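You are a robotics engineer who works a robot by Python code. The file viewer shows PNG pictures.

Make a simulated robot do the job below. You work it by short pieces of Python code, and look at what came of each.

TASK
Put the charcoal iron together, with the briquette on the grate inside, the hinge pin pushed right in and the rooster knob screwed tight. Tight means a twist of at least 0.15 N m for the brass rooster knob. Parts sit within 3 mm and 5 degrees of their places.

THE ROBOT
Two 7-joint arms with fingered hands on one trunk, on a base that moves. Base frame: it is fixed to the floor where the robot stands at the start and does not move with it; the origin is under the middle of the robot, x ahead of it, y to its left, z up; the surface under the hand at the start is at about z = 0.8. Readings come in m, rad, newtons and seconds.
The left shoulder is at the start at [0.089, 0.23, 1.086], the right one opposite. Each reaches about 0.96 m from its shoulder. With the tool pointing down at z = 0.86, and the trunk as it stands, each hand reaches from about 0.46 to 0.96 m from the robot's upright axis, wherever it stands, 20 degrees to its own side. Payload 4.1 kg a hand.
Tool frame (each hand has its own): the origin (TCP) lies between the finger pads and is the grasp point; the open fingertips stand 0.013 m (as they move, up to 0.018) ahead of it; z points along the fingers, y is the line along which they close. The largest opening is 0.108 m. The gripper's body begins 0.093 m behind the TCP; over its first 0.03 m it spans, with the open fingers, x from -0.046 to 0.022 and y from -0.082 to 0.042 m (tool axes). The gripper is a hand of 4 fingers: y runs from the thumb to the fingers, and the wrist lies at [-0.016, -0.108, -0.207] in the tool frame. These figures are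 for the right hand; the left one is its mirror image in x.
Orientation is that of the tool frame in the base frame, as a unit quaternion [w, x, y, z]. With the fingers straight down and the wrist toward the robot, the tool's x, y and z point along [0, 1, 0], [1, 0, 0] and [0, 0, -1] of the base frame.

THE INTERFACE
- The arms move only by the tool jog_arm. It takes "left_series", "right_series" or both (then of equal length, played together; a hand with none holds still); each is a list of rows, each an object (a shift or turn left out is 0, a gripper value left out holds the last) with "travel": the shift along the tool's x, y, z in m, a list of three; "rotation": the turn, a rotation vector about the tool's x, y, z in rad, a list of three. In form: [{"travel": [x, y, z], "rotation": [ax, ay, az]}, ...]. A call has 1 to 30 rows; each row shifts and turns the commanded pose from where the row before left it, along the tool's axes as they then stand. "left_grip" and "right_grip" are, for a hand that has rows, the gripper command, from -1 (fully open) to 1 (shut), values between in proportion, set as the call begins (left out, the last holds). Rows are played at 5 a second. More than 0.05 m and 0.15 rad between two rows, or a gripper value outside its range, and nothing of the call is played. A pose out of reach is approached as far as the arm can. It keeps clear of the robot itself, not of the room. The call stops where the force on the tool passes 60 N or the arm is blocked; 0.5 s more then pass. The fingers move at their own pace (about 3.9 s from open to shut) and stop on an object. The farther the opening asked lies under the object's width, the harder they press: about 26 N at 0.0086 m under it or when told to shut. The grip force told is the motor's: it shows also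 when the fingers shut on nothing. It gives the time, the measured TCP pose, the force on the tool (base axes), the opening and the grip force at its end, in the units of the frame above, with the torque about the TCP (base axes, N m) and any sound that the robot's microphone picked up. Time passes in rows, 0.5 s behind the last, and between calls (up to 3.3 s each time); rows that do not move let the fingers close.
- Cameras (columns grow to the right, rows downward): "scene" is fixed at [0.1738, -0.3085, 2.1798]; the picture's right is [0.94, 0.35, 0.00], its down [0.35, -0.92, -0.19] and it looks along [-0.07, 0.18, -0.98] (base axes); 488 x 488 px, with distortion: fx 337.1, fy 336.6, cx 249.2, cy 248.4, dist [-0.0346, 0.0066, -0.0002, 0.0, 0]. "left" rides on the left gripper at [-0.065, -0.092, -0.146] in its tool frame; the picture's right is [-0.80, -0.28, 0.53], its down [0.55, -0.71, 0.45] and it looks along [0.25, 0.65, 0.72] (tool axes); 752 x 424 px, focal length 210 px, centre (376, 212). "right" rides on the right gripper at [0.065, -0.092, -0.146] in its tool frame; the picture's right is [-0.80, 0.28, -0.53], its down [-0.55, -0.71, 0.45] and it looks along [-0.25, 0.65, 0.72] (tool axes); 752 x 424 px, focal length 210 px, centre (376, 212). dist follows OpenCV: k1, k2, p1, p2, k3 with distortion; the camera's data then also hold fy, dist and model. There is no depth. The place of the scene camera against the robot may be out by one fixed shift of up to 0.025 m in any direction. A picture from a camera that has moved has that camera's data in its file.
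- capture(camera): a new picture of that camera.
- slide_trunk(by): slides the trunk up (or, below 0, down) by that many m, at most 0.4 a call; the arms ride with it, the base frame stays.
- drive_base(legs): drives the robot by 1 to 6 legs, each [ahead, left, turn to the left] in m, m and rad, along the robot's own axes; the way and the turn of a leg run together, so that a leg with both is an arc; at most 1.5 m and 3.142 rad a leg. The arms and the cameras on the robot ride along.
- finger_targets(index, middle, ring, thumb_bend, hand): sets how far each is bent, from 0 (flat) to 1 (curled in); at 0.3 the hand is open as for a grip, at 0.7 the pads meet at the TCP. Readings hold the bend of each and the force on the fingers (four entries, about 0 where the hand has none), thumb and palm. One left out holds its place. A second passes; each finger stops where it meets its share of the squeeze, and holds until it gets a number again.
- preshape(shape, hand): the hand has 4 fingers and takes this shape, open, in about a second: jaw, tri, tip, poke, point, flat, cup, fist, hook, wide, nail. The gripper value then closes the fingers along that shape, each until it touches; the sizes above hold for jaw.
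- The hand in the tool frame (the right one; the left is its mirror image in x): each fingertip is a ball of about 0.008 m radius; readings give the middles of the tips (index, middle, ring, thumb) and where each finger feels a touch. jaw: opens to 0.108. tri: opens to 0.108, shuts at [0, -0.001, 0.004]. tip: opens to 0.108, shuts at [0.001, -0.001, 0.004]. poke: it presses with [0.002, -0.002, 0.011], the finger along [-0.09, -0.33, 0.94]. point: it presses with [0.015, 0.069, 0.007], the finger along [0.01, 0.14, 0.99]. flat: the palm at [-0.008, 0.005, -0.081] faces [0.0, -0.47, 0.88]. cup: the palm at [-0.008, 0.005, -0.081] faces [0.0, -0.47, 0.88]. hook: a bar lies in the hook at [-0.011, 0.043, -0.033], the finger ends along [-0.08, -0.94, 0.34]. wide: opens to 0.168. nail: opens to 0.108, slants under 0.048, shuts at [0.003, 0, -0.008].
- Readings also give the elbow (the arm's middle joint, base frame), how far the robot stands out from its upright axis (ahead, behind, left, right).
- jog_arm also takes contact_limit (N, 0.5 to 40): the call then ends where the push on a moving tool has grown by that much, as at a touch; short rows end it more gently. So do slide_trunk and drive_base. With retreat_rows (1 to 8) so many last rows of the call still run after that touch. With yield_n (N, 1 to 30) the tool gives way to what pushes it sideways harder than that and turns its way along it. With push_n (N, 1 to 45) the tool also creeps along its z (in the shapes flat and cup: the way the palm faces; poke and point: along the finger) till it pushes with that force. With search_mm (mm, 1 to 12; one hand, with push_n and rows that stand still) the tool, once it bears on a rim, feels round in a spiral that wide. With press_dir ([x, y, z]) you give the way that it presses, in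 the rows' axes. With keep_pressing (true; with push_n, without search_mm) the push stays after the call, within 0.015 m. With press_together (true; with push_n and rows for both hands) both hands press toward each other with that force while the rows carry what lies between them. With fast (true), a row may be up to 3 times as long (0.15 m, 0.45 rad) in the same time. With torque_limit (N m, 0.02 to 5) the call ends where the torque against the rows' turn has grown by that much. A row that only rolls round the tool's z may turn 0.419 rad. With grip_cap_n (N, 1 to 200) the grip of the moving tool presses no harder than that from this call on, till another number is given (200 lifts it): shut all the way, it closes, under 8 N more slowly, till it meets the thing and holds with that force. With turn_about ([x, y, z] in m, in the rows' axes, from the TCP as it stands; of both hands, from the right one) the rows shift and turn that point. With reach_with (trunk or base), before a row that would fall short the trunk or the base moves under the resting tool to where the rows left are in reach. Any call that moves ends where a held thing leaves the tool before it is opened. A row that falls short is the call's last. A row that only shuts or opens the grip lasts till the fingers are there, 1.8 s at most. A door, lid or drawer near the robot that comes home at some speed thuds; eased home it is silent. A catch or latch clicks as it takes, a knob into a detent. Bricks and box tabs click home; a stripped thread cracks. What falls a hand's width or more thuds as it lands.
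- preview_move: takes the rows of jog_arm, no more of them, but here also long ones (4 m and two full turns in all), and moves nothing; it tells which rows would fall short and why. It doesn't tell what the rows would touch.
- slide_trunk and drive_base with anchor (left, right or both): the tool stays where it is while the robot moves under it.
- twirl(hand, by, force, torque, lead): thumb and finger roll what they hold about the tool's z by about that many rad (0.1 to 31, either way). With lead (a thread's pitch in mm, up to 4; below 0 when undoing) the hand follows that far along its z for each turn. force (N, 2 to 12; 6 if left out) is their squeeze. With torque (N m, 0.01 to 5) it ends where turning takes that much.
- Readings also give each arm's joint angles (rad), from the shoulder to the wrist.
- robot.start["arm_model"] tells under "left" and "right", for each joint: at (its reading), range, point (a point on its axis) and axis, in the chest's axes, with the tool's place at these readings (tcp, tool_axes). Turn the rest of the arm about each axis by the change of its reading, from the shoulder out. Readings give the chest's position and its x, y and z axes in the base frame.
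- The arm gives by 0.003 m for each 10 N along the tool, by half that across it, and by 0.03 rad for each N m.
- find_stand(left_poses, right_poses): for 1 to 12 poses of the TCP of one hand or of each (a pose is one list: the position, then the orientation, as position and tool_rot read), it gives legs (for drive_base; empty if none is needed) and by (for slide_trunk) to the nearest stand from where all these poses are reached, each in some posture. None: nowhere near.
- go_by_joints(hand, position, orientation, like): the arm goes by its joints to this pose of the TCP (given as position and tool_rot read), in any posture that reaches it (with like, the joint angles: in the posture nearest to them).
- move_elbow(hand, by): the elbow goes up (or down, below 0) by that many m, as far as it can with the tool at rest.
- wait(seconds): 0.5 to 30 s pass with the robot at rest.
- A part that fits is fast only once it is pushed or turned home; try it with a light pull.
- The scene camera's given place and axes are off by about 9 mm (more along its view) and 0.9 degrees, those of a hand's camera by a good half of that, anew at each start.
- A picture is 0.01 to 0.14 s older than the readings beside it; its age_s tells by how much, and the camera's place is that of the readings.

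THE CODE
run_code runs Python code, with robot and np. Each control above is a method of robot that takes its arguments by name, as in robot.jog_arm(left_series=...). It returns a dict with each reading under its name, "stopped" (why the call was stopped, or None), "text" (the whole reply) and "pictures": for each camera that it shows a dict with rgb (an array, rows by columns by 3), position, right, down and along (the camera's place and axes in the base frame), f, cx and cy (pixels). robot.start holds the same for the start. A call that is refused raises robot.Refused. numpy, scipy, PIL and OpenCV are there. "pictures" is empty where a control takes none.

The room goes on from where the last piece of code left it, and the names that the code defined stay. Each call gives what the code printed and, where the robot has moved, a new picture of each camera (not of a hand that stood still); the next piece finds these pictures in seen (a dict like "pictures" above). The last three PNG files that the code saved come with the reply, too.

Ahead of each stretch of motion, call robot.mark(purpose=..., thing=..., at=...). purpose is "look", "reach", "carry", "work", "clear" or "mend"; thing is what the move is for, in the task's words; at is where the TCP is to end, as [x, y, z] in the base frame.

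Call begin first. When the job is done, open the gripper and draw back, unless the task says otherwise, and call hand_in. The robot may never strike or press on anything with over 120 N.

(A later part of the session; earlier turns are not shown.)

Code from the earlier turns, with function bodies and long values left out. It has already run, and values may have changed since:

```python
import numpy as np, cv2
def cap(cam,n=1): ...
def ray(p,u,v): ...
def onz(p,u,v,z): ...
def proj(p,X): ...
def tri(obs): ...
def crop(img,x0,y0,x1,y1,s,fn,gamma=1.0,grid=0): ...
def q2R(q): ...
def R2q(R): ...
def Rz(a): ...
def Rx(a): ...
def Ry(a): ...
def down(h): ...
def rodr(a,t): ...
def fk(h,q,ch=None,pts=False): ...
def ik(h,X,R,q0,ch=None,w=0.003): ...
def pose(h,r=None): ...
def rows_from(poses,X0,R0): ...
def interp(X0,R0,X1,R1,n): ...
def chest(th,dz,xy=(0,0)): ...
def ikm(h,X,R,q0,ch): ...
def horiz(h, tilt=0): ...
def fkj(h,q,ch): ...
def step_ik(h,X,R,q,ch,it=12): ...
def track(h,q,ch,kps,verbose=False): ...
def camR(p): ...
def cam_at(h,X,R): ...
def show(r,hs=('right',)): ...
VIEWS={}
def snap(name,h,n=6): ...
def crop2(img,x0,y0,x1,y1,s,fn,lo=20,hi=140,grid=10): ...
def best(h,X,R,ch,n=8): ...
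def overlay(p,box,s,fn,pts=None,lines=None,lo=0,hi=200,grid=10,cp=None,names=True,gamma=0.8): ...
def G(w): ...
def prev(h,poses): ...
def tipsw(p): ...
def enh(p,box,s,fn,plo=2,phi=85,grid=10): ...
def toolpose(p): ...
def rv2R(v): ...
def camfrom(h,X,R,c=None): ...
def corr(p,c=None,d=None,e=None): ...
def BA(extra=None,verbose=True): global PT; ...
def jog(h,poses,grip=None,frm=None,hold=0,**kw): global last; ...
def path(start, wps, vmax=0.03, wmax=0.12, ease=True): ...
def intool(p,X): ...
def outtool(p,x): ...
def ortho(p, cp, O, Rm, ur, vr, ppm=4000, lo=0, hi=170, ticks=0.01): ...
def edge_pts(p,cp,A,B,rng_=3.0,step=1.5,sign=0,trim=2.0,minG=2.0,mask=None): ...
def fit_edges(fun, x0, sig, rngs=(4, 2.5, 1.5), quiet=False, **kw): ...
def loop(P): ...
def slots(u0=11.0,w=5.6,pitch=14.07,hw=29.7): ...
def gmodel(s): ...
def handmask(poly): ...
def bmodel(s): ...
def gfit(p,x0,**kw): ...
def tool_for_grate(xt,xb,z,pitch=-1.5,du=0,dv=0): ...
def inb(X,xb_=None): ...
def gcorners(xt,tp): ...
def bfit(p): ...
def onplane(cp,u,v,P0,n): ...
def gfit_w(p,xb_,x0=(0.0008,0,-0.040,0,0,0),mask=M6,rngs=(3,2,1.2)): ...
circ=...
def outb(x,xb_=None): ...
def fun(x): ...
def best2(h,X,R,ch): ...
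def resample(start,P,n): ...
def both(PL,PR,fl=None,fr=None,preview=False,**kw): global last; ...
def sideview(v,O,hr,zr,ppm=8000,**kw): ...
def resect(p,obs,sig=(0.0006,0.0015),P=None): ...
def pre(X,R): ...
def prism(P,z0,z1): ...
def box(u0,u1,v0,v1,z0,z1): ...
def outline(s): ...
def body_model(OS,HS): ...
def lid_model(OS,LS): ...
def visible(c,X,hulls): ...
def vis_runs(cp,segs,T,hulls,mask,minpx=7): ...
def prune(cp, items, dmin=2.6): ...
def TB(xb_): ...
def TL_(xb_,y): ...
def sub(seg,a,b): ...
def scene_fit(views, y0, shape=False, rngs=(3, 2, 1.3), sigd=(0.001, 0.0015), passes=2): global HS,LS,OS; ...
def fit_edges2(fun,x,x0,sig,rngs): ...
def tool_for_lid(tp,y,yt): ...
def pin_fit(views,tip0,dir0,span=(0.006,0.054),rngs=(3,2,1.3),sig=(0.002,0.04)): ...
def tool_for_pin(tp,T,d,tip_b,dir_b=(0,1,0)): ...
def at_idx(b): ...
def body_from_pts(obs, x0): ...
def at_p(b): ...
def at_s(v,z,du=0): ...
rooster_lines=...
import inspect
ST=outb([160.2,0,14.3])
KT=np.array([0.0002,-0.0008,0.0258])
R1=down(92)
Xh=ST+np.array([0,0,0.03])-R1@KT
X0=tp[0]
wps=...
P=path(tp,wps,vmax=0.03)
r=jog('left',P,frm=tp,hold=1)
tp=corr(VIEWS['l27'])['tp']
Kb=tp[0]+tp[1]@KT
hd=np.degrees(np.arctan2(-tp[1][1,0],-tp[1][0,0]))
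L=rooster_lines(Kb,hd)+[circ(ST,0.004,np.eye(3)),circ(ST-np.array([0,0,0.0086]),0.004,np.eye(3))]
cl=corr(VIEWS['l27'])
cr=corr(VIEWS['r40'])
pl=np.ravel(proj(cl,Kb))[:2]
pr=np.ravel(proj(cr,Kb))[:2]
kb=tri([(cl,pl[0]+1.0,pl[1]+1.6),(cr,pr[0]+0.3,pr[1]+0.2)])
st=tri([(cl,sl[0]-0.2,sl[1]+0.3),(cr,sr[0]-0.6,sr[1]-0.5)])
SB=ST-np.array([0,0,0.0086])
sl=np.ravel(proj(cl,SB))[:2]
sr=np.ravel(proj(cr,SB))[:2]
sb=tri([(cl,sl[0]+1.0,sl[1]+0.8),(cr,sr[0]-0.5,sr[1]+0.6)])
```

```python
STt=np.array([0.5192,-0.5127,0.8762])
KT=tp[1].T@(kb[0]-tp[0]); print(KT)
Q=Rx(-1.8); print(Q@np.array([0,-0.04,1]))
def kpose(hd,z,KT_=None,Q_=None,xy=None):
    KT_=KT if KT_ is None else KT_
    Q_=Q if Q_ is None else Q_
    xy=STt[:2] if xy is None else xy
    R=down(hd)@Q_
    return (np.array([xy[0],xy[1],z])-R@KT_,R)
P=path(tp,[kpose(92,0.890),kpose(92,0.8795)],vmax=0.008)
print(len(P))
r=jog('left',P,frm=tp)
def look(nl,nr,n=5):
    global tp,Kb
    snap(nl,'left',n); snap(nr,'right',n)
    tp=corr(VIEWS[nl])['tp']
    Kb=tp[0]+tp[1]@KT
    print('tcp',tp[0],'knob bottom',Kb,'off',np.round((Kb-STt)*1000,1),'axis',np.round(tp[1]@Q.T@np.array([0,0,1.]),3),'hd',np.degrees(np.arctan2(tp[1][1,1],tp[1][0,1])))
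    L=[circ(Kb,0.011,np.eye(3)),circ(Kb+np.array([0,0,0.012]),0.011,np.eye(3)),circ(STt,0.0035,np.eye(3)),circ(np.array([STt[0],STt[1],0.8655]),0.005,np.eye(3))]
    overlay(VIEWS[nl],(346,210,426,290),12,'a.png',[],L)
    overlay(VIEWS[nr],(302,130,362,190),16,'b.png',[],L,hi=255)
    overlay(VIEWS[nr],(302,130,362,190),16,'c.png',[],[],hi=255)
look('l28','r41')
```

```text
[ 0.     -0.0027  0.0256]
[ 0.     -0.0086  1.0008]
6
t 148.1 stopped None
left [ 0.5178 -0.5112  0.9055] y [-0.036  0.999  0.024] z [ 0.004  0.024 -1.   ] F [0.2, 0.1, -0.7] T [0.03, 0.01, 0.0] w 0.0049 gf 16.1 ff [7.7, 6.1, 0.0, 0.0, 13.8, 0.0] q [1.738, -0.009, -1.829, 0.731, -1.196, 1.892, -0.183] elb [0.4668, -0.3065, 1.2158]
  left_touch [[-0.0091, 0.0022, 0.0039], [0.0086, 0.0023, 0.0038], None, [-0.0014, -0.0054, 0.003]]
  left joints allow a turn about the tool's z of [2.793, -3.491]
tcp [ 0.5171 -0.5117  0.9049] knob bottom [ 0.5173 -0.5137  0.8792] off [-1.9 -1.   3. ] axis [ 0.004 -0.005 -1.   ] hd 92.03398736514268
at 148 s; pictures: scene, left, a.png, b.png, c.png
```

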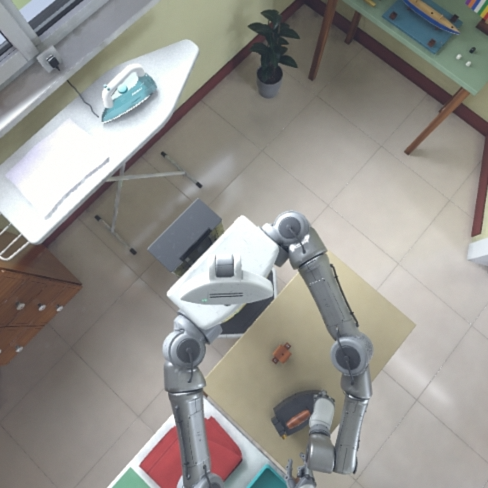

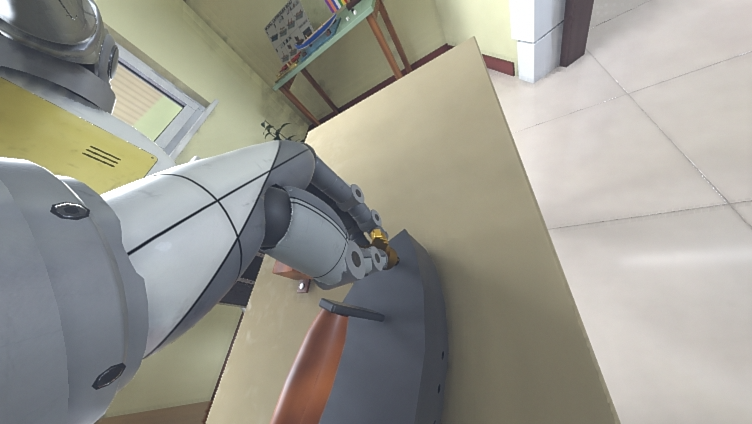

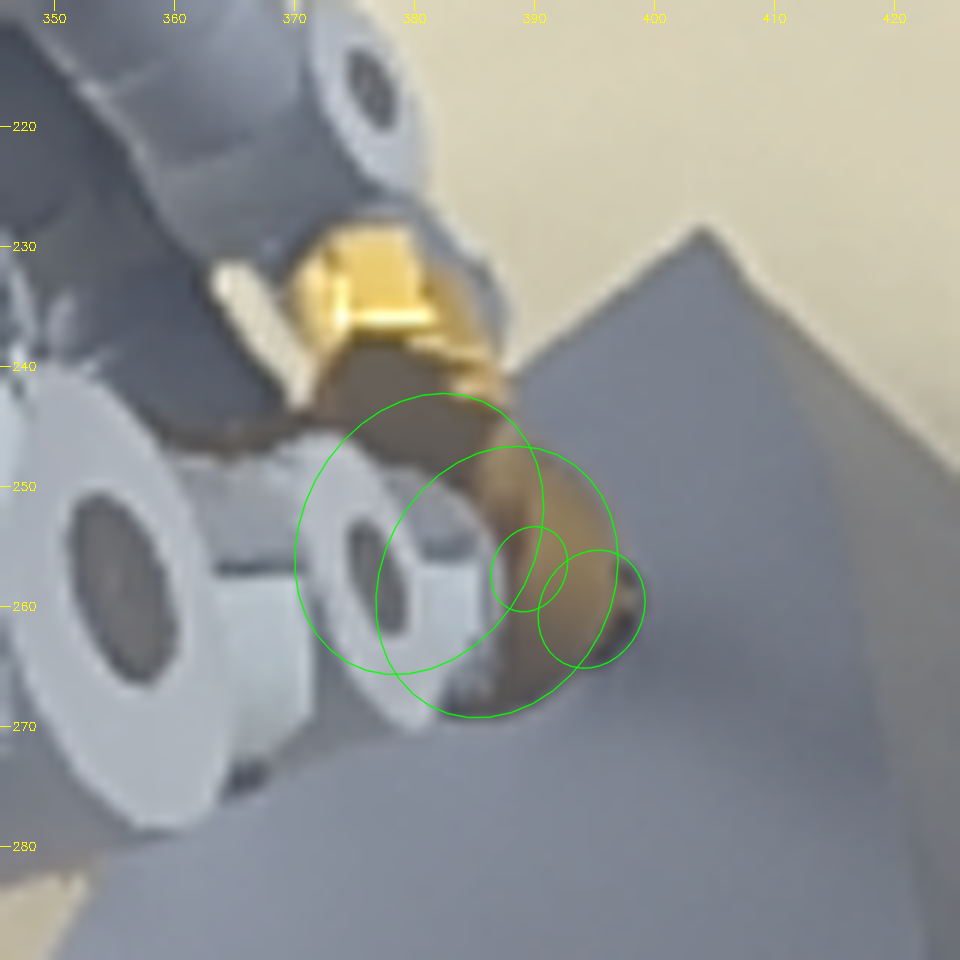

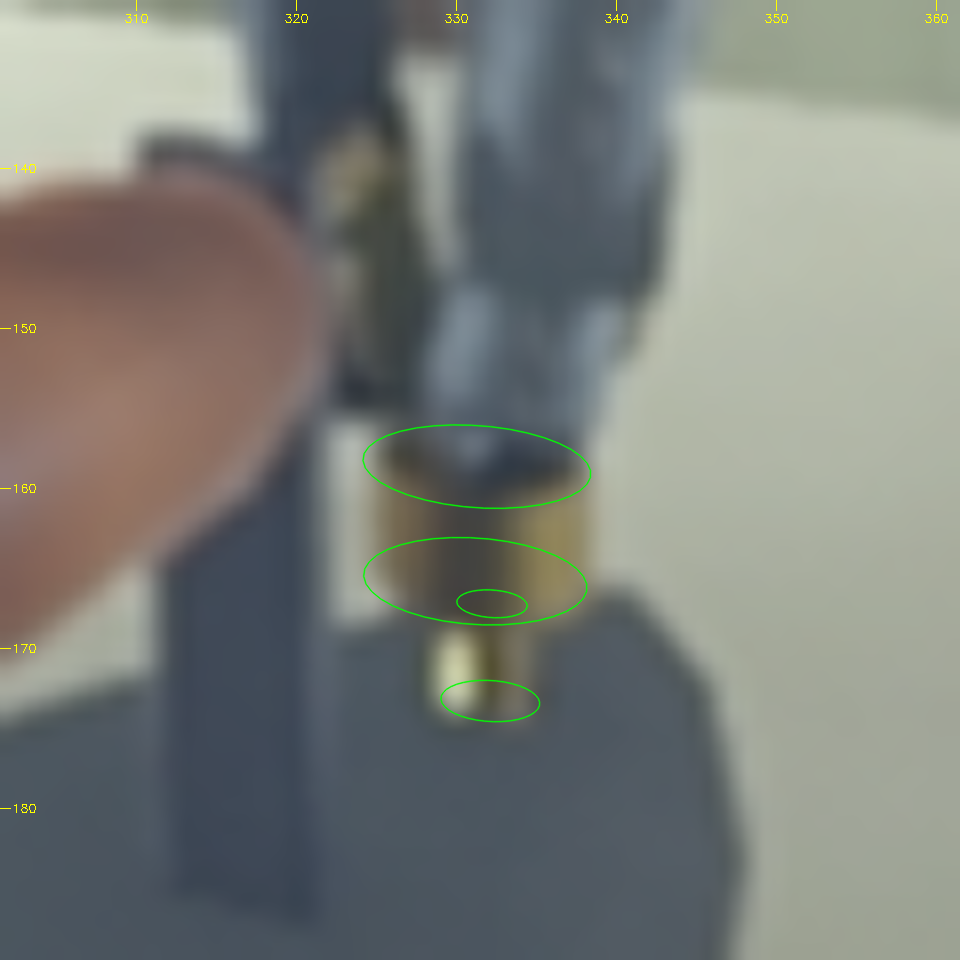

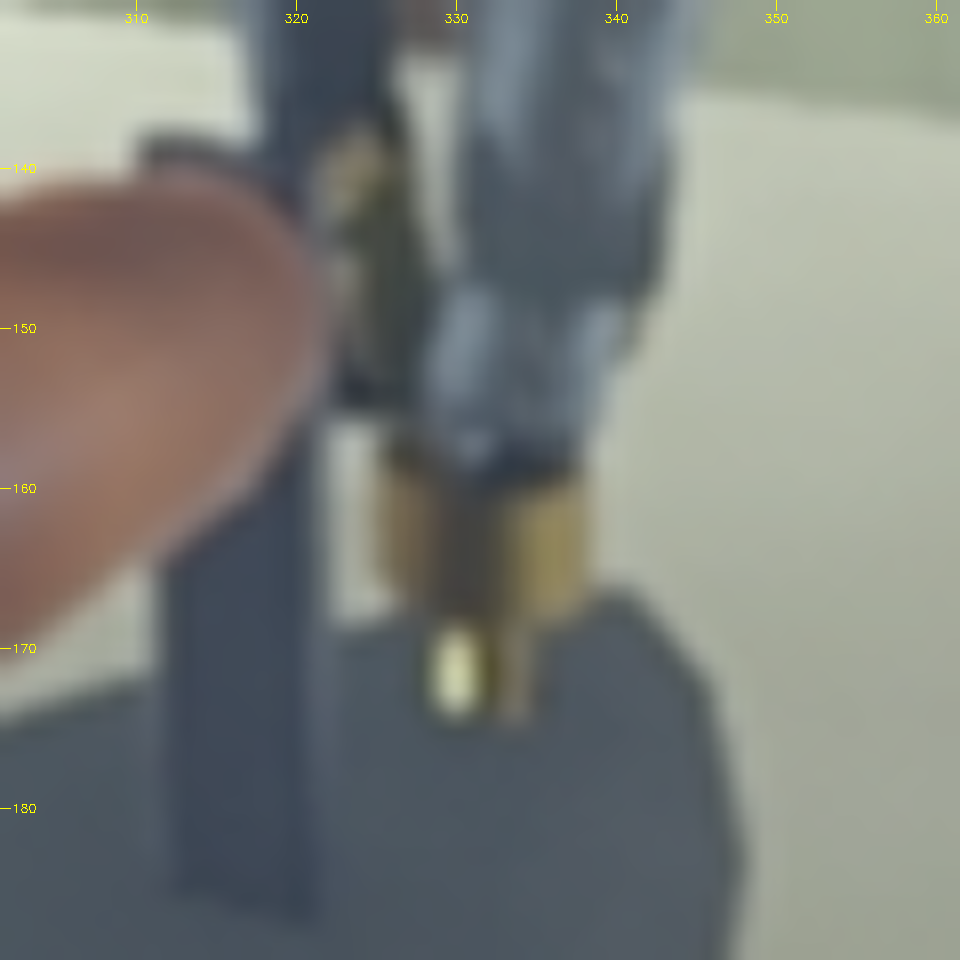

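```python
xy=Kb[:2]+np.array([0.0010,0.0008])
P=[kpose(92,z,xy=xy) for z in (0.8782,0.877,0.8758,0.8746,0.8734,0.8722,0.871,0.8698,0.8686)]
r=jog('left',P,frm=tp,contact_limit=2.5)
print(r['left_fingertips'])
look('l29','r42')
```

```text
t 150.4 stopped stopped in row 9 (left hand): the force on the tool changed by as much as was asked; the commanded pose now lies on the row's line, as far along as the tool got
left [ 0.5195 -0.5098  0.8968] y [-0.036  0.999  0.034] z [ 0.001  0.034 -0.999] F [1.9, 0.7, -2.2] T [0.06, -0.01, 0.01] w 0.0037 gf 16.0 ff [7.6, 6.2, 0.0, 0.1, 13.2, 0.0] q [1.723, -0.021, -1.838, 0.71, -1.201, 1.894, -0.194] elb [0.4658, -0.3082, 1.2085]
  left_touch [[-0.0101, 0.0018, 0.0038], [0.0098, 0.0013, 0.0036], None, [-0.0015, -0.0062, 0.0028]]
  left joints allow a turn about the tool's z of [2.793, -3.491]
  stopped in row 9 (left hand) the force on the tool changed by as much as was asked; the commanded pose now lies on the row's line, as far along as the tool got
[[-0.0109, 0.0075, 0.0041], [0.0092, 0.0076, 0.0039], [0.0267, -0.0054, -0.0713], [-0.0013, -0.0108, 0.0026]]
tcp [ 0.5192 -0.5104  0.8963] knob bottom [ 0.5193 -0.5122  0.8706] off [ 0.1  0.5 -5.6] axis [ 0.001  0.004 -1.   ] hd 92.03797736719662
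at 150 s; pictures: scene, left, a.png, b.png, c.png
```

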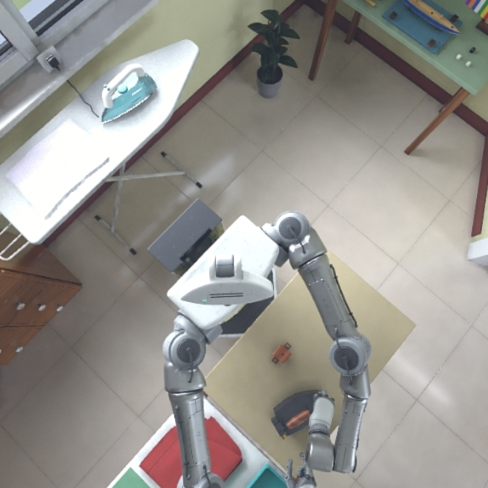

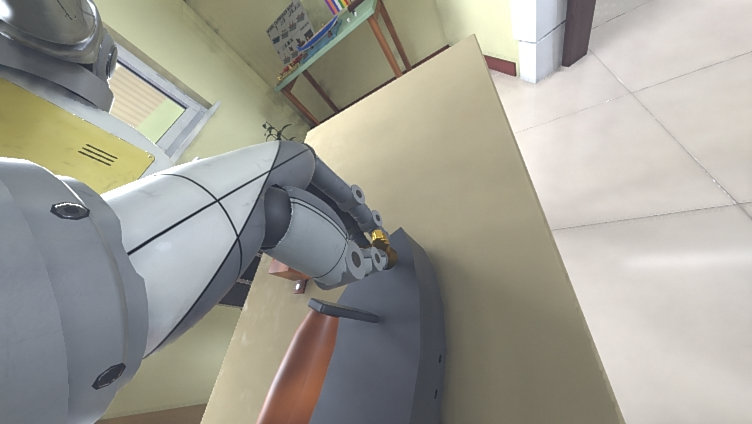

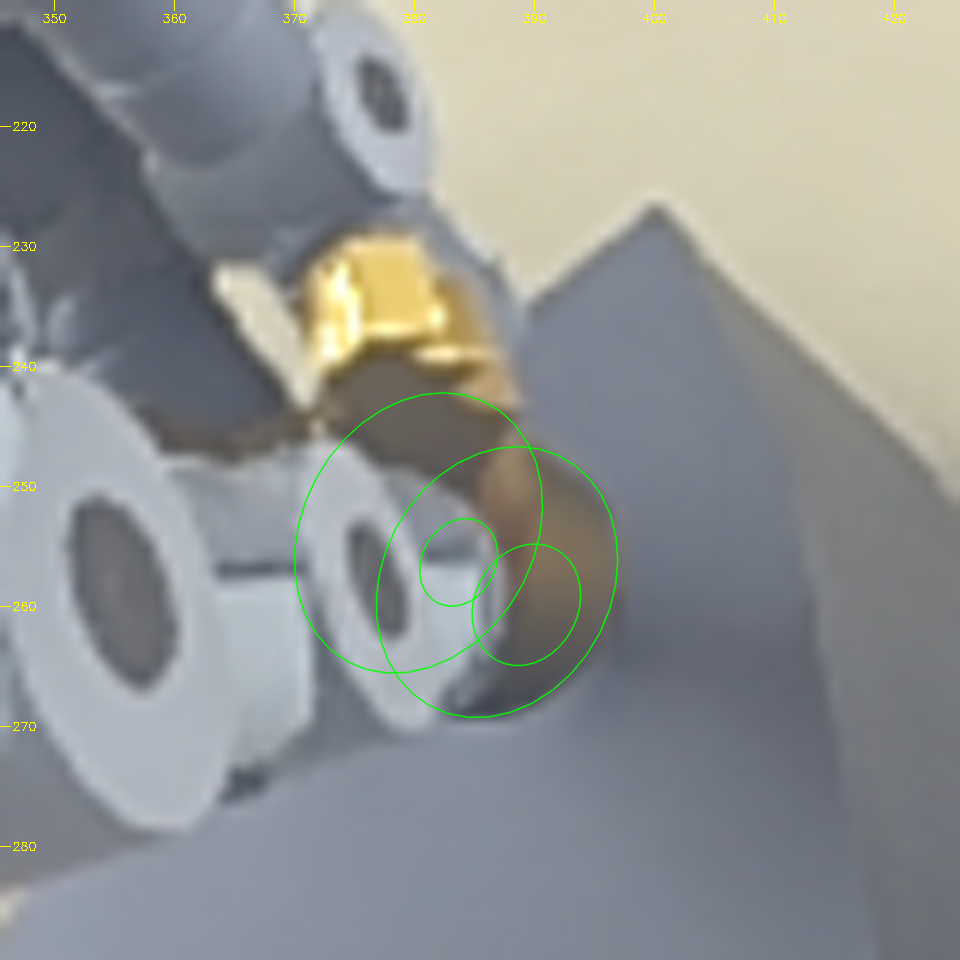

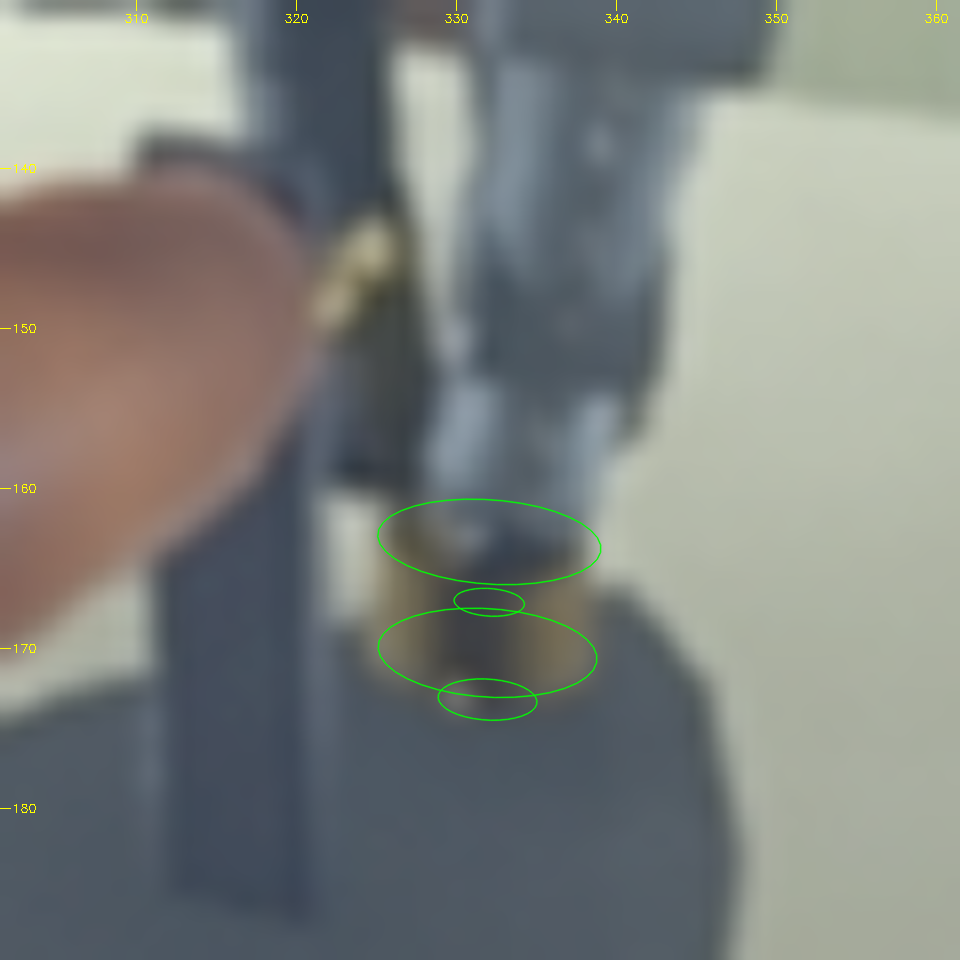

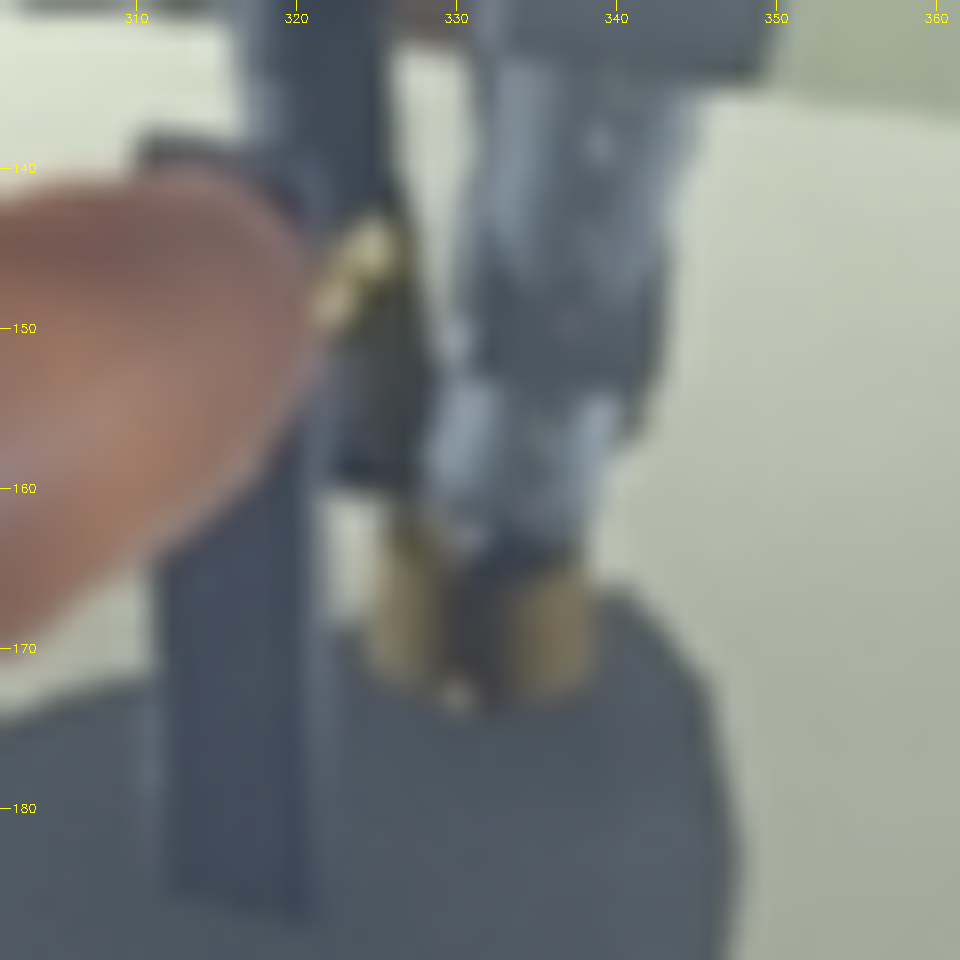

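```python
def ftmean(n=12):
    F=[];T=[];ts=[]
    for i in range(n):
        c=robot.capture(camera='left')
        F.append(c['left_ft_force']);T.append(c['left_ft_torque']);ts.append(c['time_s'])
    F=np.array(F);T=np.array(T)
    print('F',F.mean(0).round(2),F.std(0).round(2),'T',T.mean(0).round(3),T.std(0).round(3),'t',ts[0],ts[-1])
    return F.mean(0),T.mean(0)
try:
    ftmean()
except Exception as e: print('err',e)
def stroke(tp0,ang,dz,n,ax=None):
    ax=np.array([STt[0],STt[1],0]) if ax is None else np.array([ax[0],ax[1],0])
    out=[]
    # eased profile
    w=np.ones(n); w[0]=0.5; w[-1]=0.5
    s=np.cumsum(w)/w.sum()
    for f in s:
        Rw=Rz(ang*f)
        out.append((ax+Rw@(tp0[0]-ax)+np.array([0,0,dz*f]),Rw@tp0[1]))
    return out
P=stroke(tp,-180,-0.0015,28,ax=Kb[:2])
prev('left',P)
print(P[-1])
```

```text
err 'left_ft_force'
every row is in reach
left fingertips at the last pose, as now bent (base frame): [[0.508, -0.522, 0.89], [0.527, -0.522, 0.89], [0.545, -0.506, 0.964], [0.517, -0.503, 0.89]]
(array([ 0.5194, -0.514 ,  0.8948]), array([[ 0.9994,  0.0355, -0.0003],
       [ 0.0355, -0.9987, -0.0358],
       [-0.0016,  0.0358, -0.9994]]))
at 150 s; pictures: scene
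```

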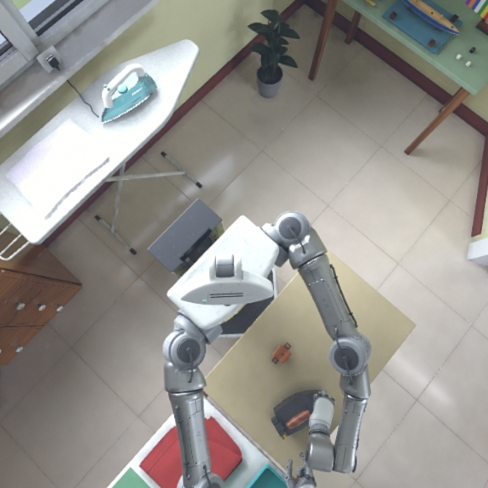

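```python
robot.mark(purpose="work", thing="rooster knob", at=[0.5194,-0.514,0.8945])
AX=np.array([0.5196,-0.5122])
tps=(tp[0]+np.array([0.0003,0,-0.0004]),tp[1])
P=stroke(tps,-70,-0.0006,13,ax=AX)
r=jog('left',P,frm=tp,torque_limit=0.15,hold=2)
print(r['left_fingertips'])
print([ (k,r[k]) for k in r if 'sound' in k or 'hear' in k])
look('l30','r43')
```

```text
t 153.9 stopped None
left [ 0.5202 -0.5111  0.8948] y [0.925 0.379 0.036] z [ 0.037  0.004 -0.999] F [1.0, -1.7, -0.4] T [0.02, 0.04, 0.01] w 0.0046 gf 16.2 ff [7.6, 6.1, 0.1, 0.0, 14.0, 0.1] q [1.906, 0.145, -1.878, 1.368, -1.672, 1.449, -0.78] elb [0.4837, -0.2756, 1.2942]
  left_mean force [1.1, -2.23, 0.02]
  left_touch [[-0.0103, 0.0021, 0.0036], [0.0092, 0.0024, 0.004], None, [-0.0004, -0.0058, 0.003]]
  right_mean force [-0.09, -0.11, 0.04]
  left joints allow a turn about the tool's z of [1.745, -4.712]
[[-0.0109, 0.0075, 0.0041], [0.0092, 0.007, 0.0041], [0.0267, -0.0054, -0.0713], [-0.0012, -0.0115, 0.003]]
[]
tcp [ 0.5201 -0.512   0.8947] knob bottom [ 0.5186 -0.5128  0.869 ] off [-0.6 -0.1 -7.2] axis [ 0.009 -0.006 -1.   ] hd 22.175295398983838
at 154 s; pictures: scene, left, a.png, b.png, c.png
```

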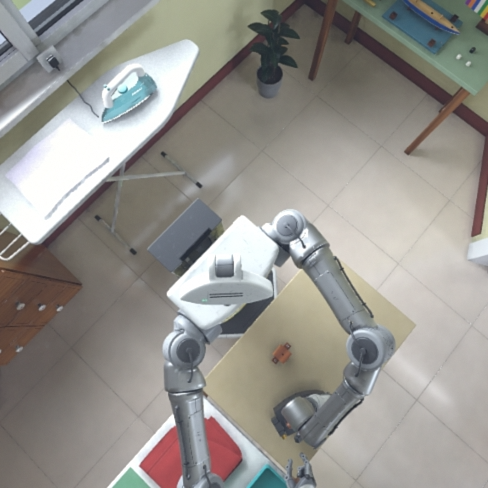

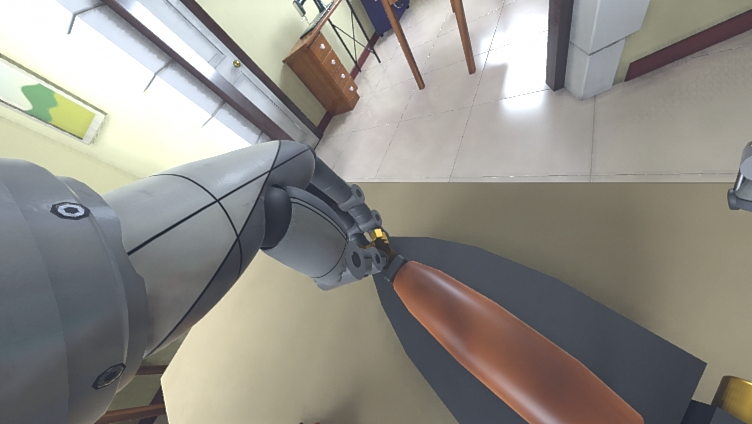

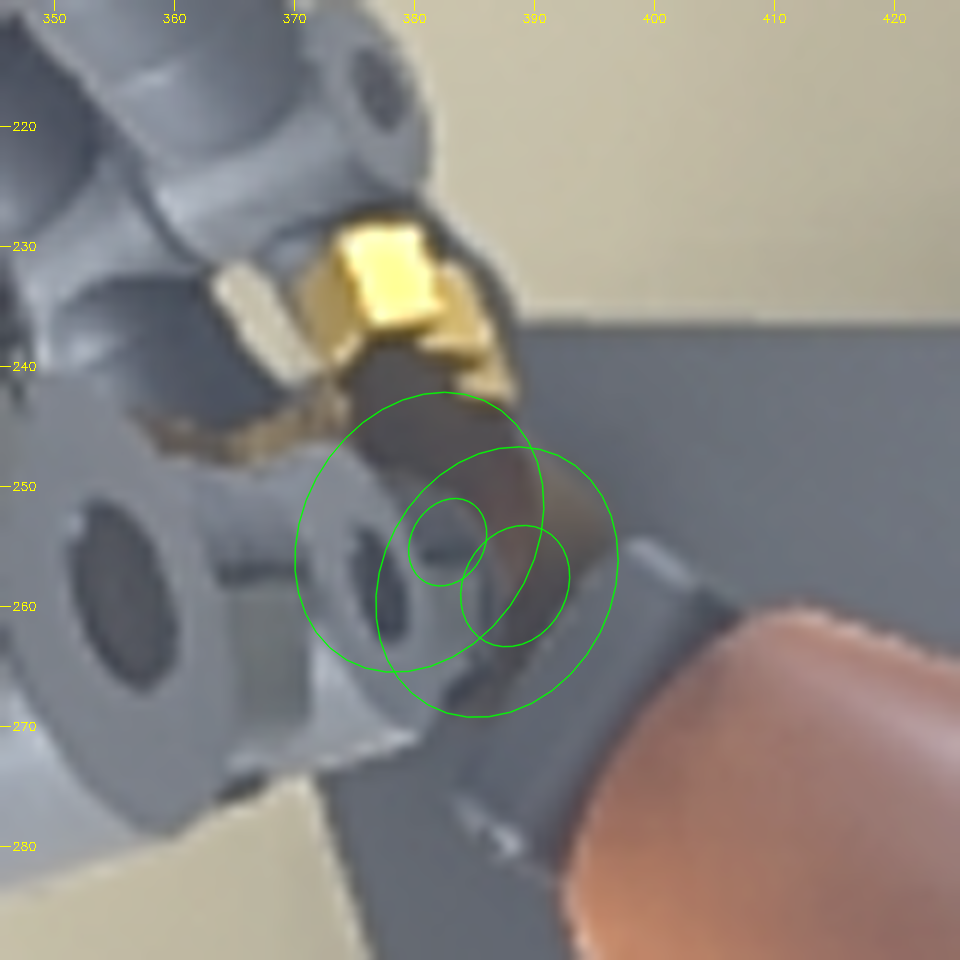

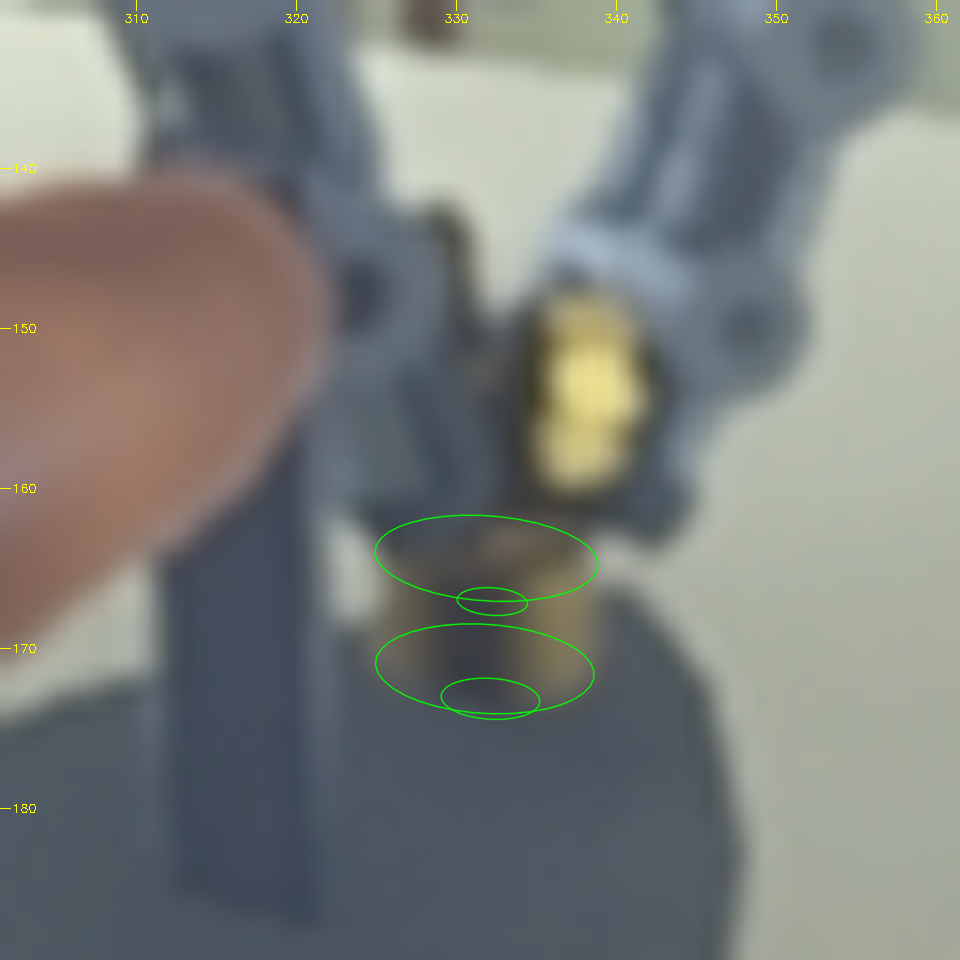

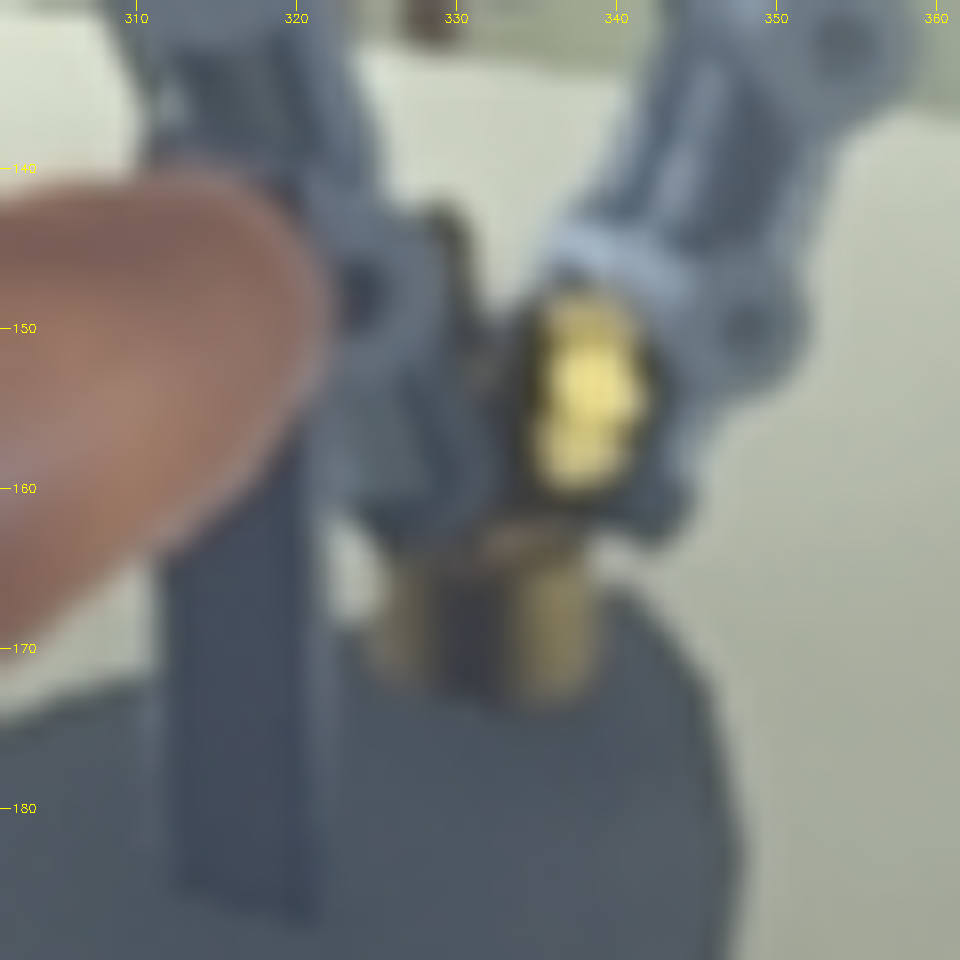

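```python
AX=np.array([0.5191,-0.5134])
def stroke2(h0,h1,z0,z1,n,KT_=None,Q_=None):
    w=np.ones(n); w[0]=0.5; w[-1]=0.5
    s=np.cumsum(w)/w.sum()
    return [kpose(h0+(h1-h0)*f,z0+(z1-z0)*f,KT_,Q_,xy=AX) for f in s]
P=stroke2(22.2,-88,0.8690,0.8683,18)
r=jog('left',P,frm=tp,torque_limit=0.15,hold=2)
print(r['left_fingertips'])
print([ (k,r[k]) for k in r if 'sound' in k or 'hear' in k])
look('l31','r44')
```

```text
t 158.4 stopped None
left [ 0.5184 -0.5135  0.8948] y [ 0.034 -0.999  0.028] z [-0.004 -0.028 -1.   ] F [-2.2, 0.1, -3.5] T [0.03, 0.05, 0.01] w 0.0055 gf 14.9 ff [7.2, 4.9, 0.0, 0.1, 12.6, 0.0] q [2.169, 0.248, -2.433, 1.571, -1.946, -0.211, -1.937] elb [0.462, -0.247, 1.3913]
  left_mean force [-2.49, 0.5, -2.63]
  left_touch [[-0.0106, 0.002, 0.0039], [0.009, 0.0021, 0.003], None, [-0.0005, -0.0061, 0.0037]]
  right_mean force [0.05, -0.07, 0.36]
  left joints allow a turn about the tool's z of [1.222, -6.109]
[[-0.0109, 0.0075, 0.0041], [0.0088, 0.0069, 0.0032], [0.0267, -0.0054, -0.0713], [-0.001, -0.0118, 0.0018]]
[]
tcp [ 0.5183 -0.5144  0.8953] knob bottom [ 0.5181 -0.5125  0.8696] off [-1.1  0.2 -6.6] axis [-0.005  0.002 -1.   ] hd -88.11427659693318
at 158 s; pictures: scene, left, a.png, b.png, c.png
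```

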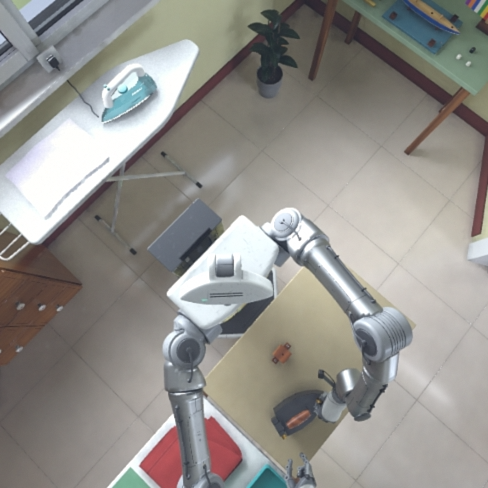

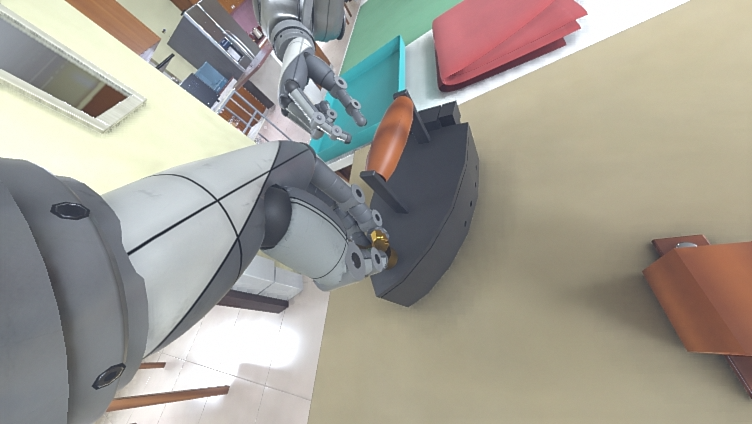

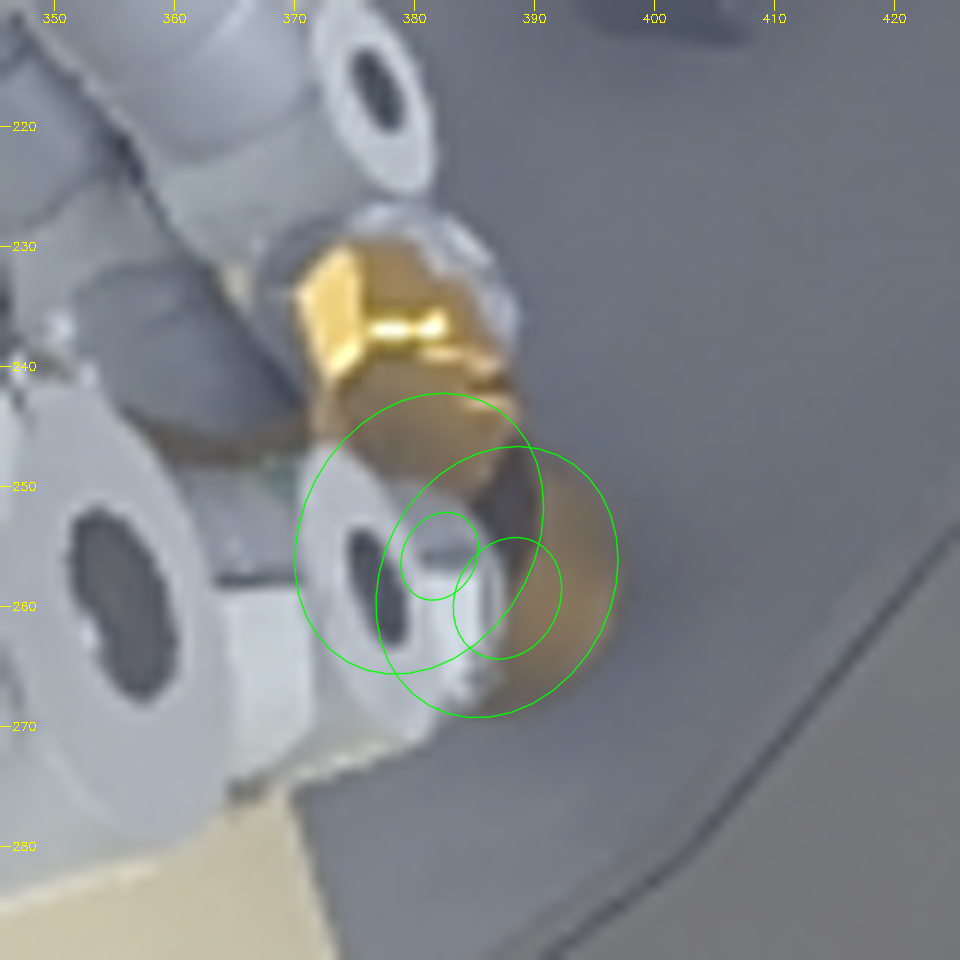

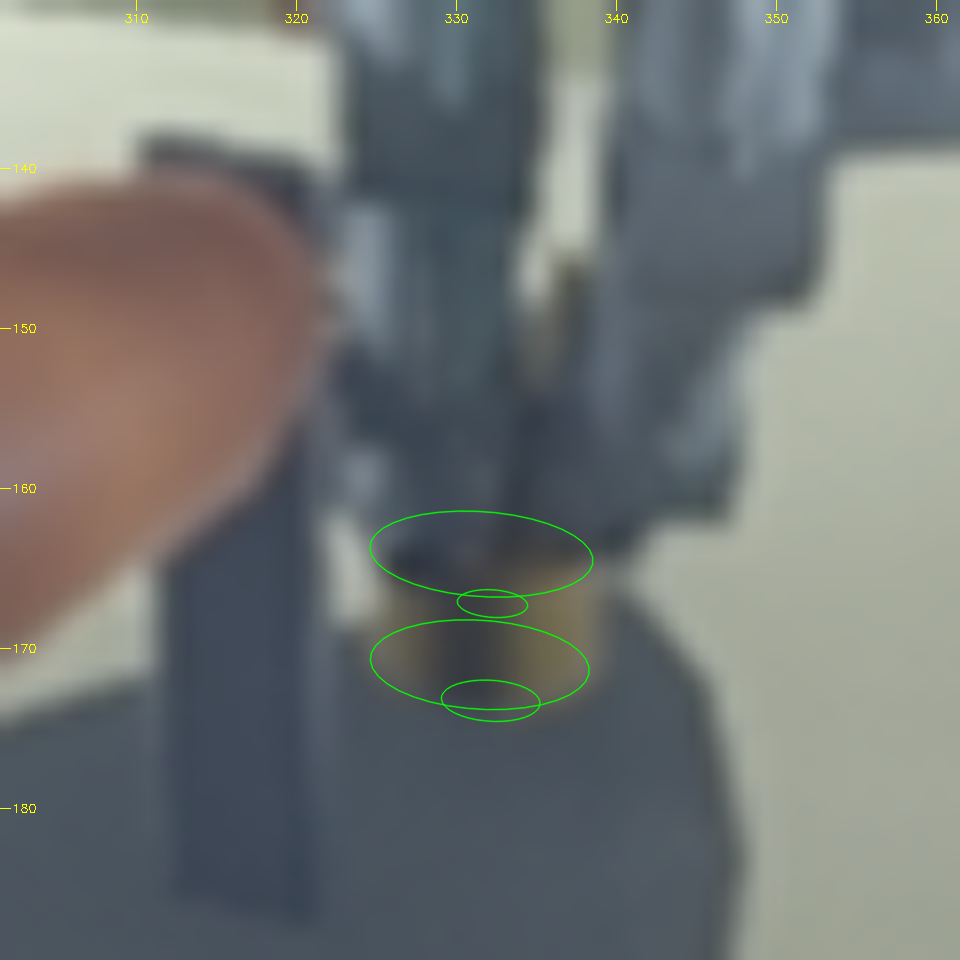

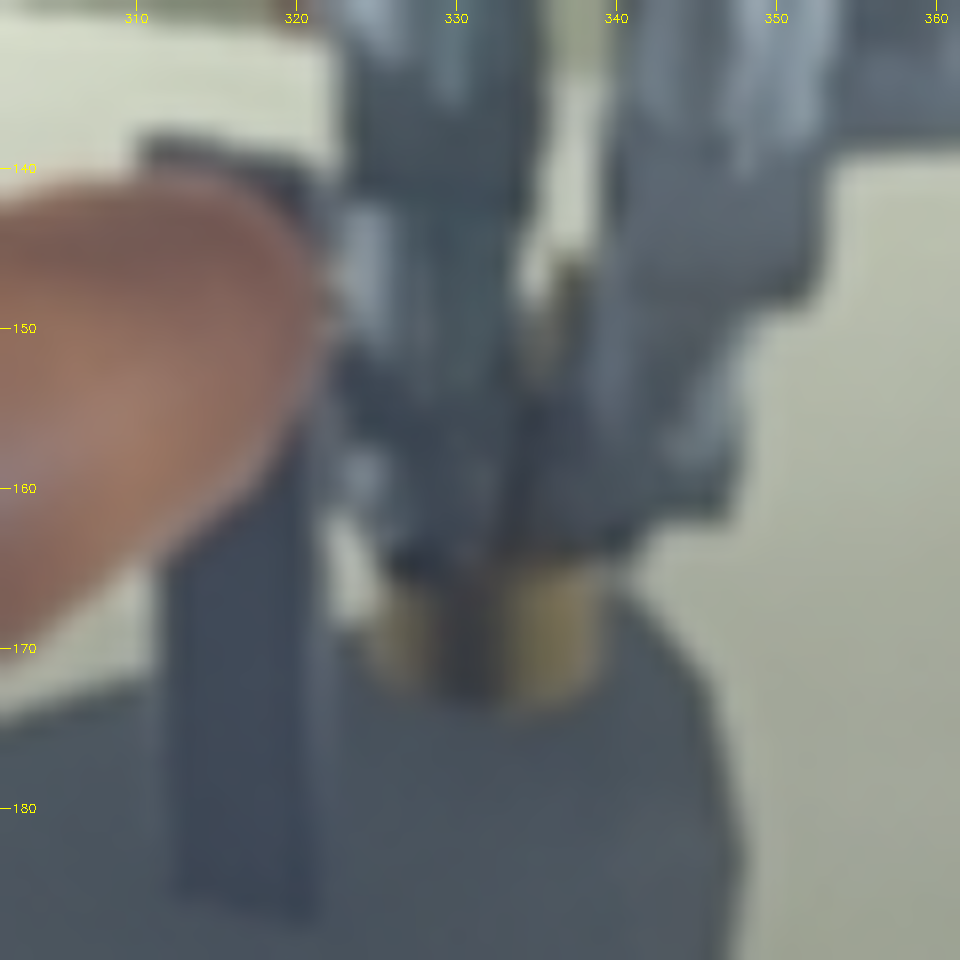

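```python
AX=np.array([0.5186,-0.5123])
KT2=np.array([0.0,-0.001,0.0262]); I3=np.eye(3)
def ret_path(tp0,h0,h1,zb):
    # lift, swing back, descend
    n=27
    lift=0.037
    zs=[0.008,0.021,0.032,0.036]+[lift]*(n-9)+[0.036,0.031,0.019,0.007,0.0]
    dh=[0.0,3.0,6.0]+[None]*(n-8)+[7.5,6.0,3.0,1.0,0.0]
    tot=h1-h0; fix=sum(d for d in dh if d is not None); m=sum(d is None for d in dh)
    dh=[(tot-fix)/m if d is None else d for d in dh]
    hs=h0+np.cumsum(dh)
    X0n,R0n=kpose(h0,zb,KT2,I3,xy=AX)
    dX=tp0[0]-X0n
    from scipy.spatial.transform import Rotation as RR
    dq=RR.from_matrix(R0n.T@tp0[1]).as_rotvec()
    out=[tp0]
    for i,(h,z) in enumerate(zip(hs,zs)):
        f=max(0,1-(i+1)/5)
        X,R=kpose(h,zb+z,KT2,I3,xy=AX)
        out.append((X+dX*f,R@RR.from_rotvec(dq*f).as_matrix()))
    print('max step deg',max(dh),len(out))
    return out
P=ret_path(tp,-88.1,92,0.869)
prev('left',P)
robot.mark(purpose="reach", thing="rooster knob", at=[float(x) for x in P[-1][0]])
r=jog('left',P,grip=G(0.024),frm=tp)
print(r['left_fingertips'])
KT=KT2; Q=I3
look('l32','r45')
L=rooster_lines(np.array([AX[0],AX[1],0.869]),182)
overlay(VIEWS['l32'],(336,200,426,290),11,'a.png',[],L)
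overlay(VIEWS['r45'],(302,130,362,190),16,'b.png',[],L,hi=255)
```

```text
max step deg 8.08421052631579 28
every row is in reach
left fingertips at the last pose, as now bent (base frame): [[0.53, -0.506, 0.891], [0.511, -0.506, 0.892], [0.493, -0.519, 0.966], [0.521, -0.525, 0.893]]
t 165.5 stopped None
left [ 0.5196 -0.51    0.8937] y [-0.036  0.999 -0.002] z [ 0.004 -0.002 -1.   ] F [-0.3, -0.1, 0.1] T [-0.01, -0.04, -0.01] w 0.022 gf 0.1 ff [0.1, 0.1, 0.0, 0.1, 0.0, 0.1] q [1.82, -0.023, -2.073, 0.775, -0.944, 1.744, -0.22] elb [0.459, -0.3118, 1.2379]
  left joints allow a turn about the tool's z of [4.538, -3.84]
[[-0.0091, 0.0188, 0.0043], [0.0098, 0.019, 0.0041], [0.0266, -0.0081, -0.0604], [0.001, -0.0212, 0.0039]]
tcp [ 0.52   -0.5109  0.8938] knob bottom [ 0.5201 -0.5119  0.8676] off [ 0.9  0.8 -8.6] axis [ 0.002  0.    -1.   ] hd 92.11948029763563
at 166 s; pictures: scene, left, c.png, a.png, b.png
```

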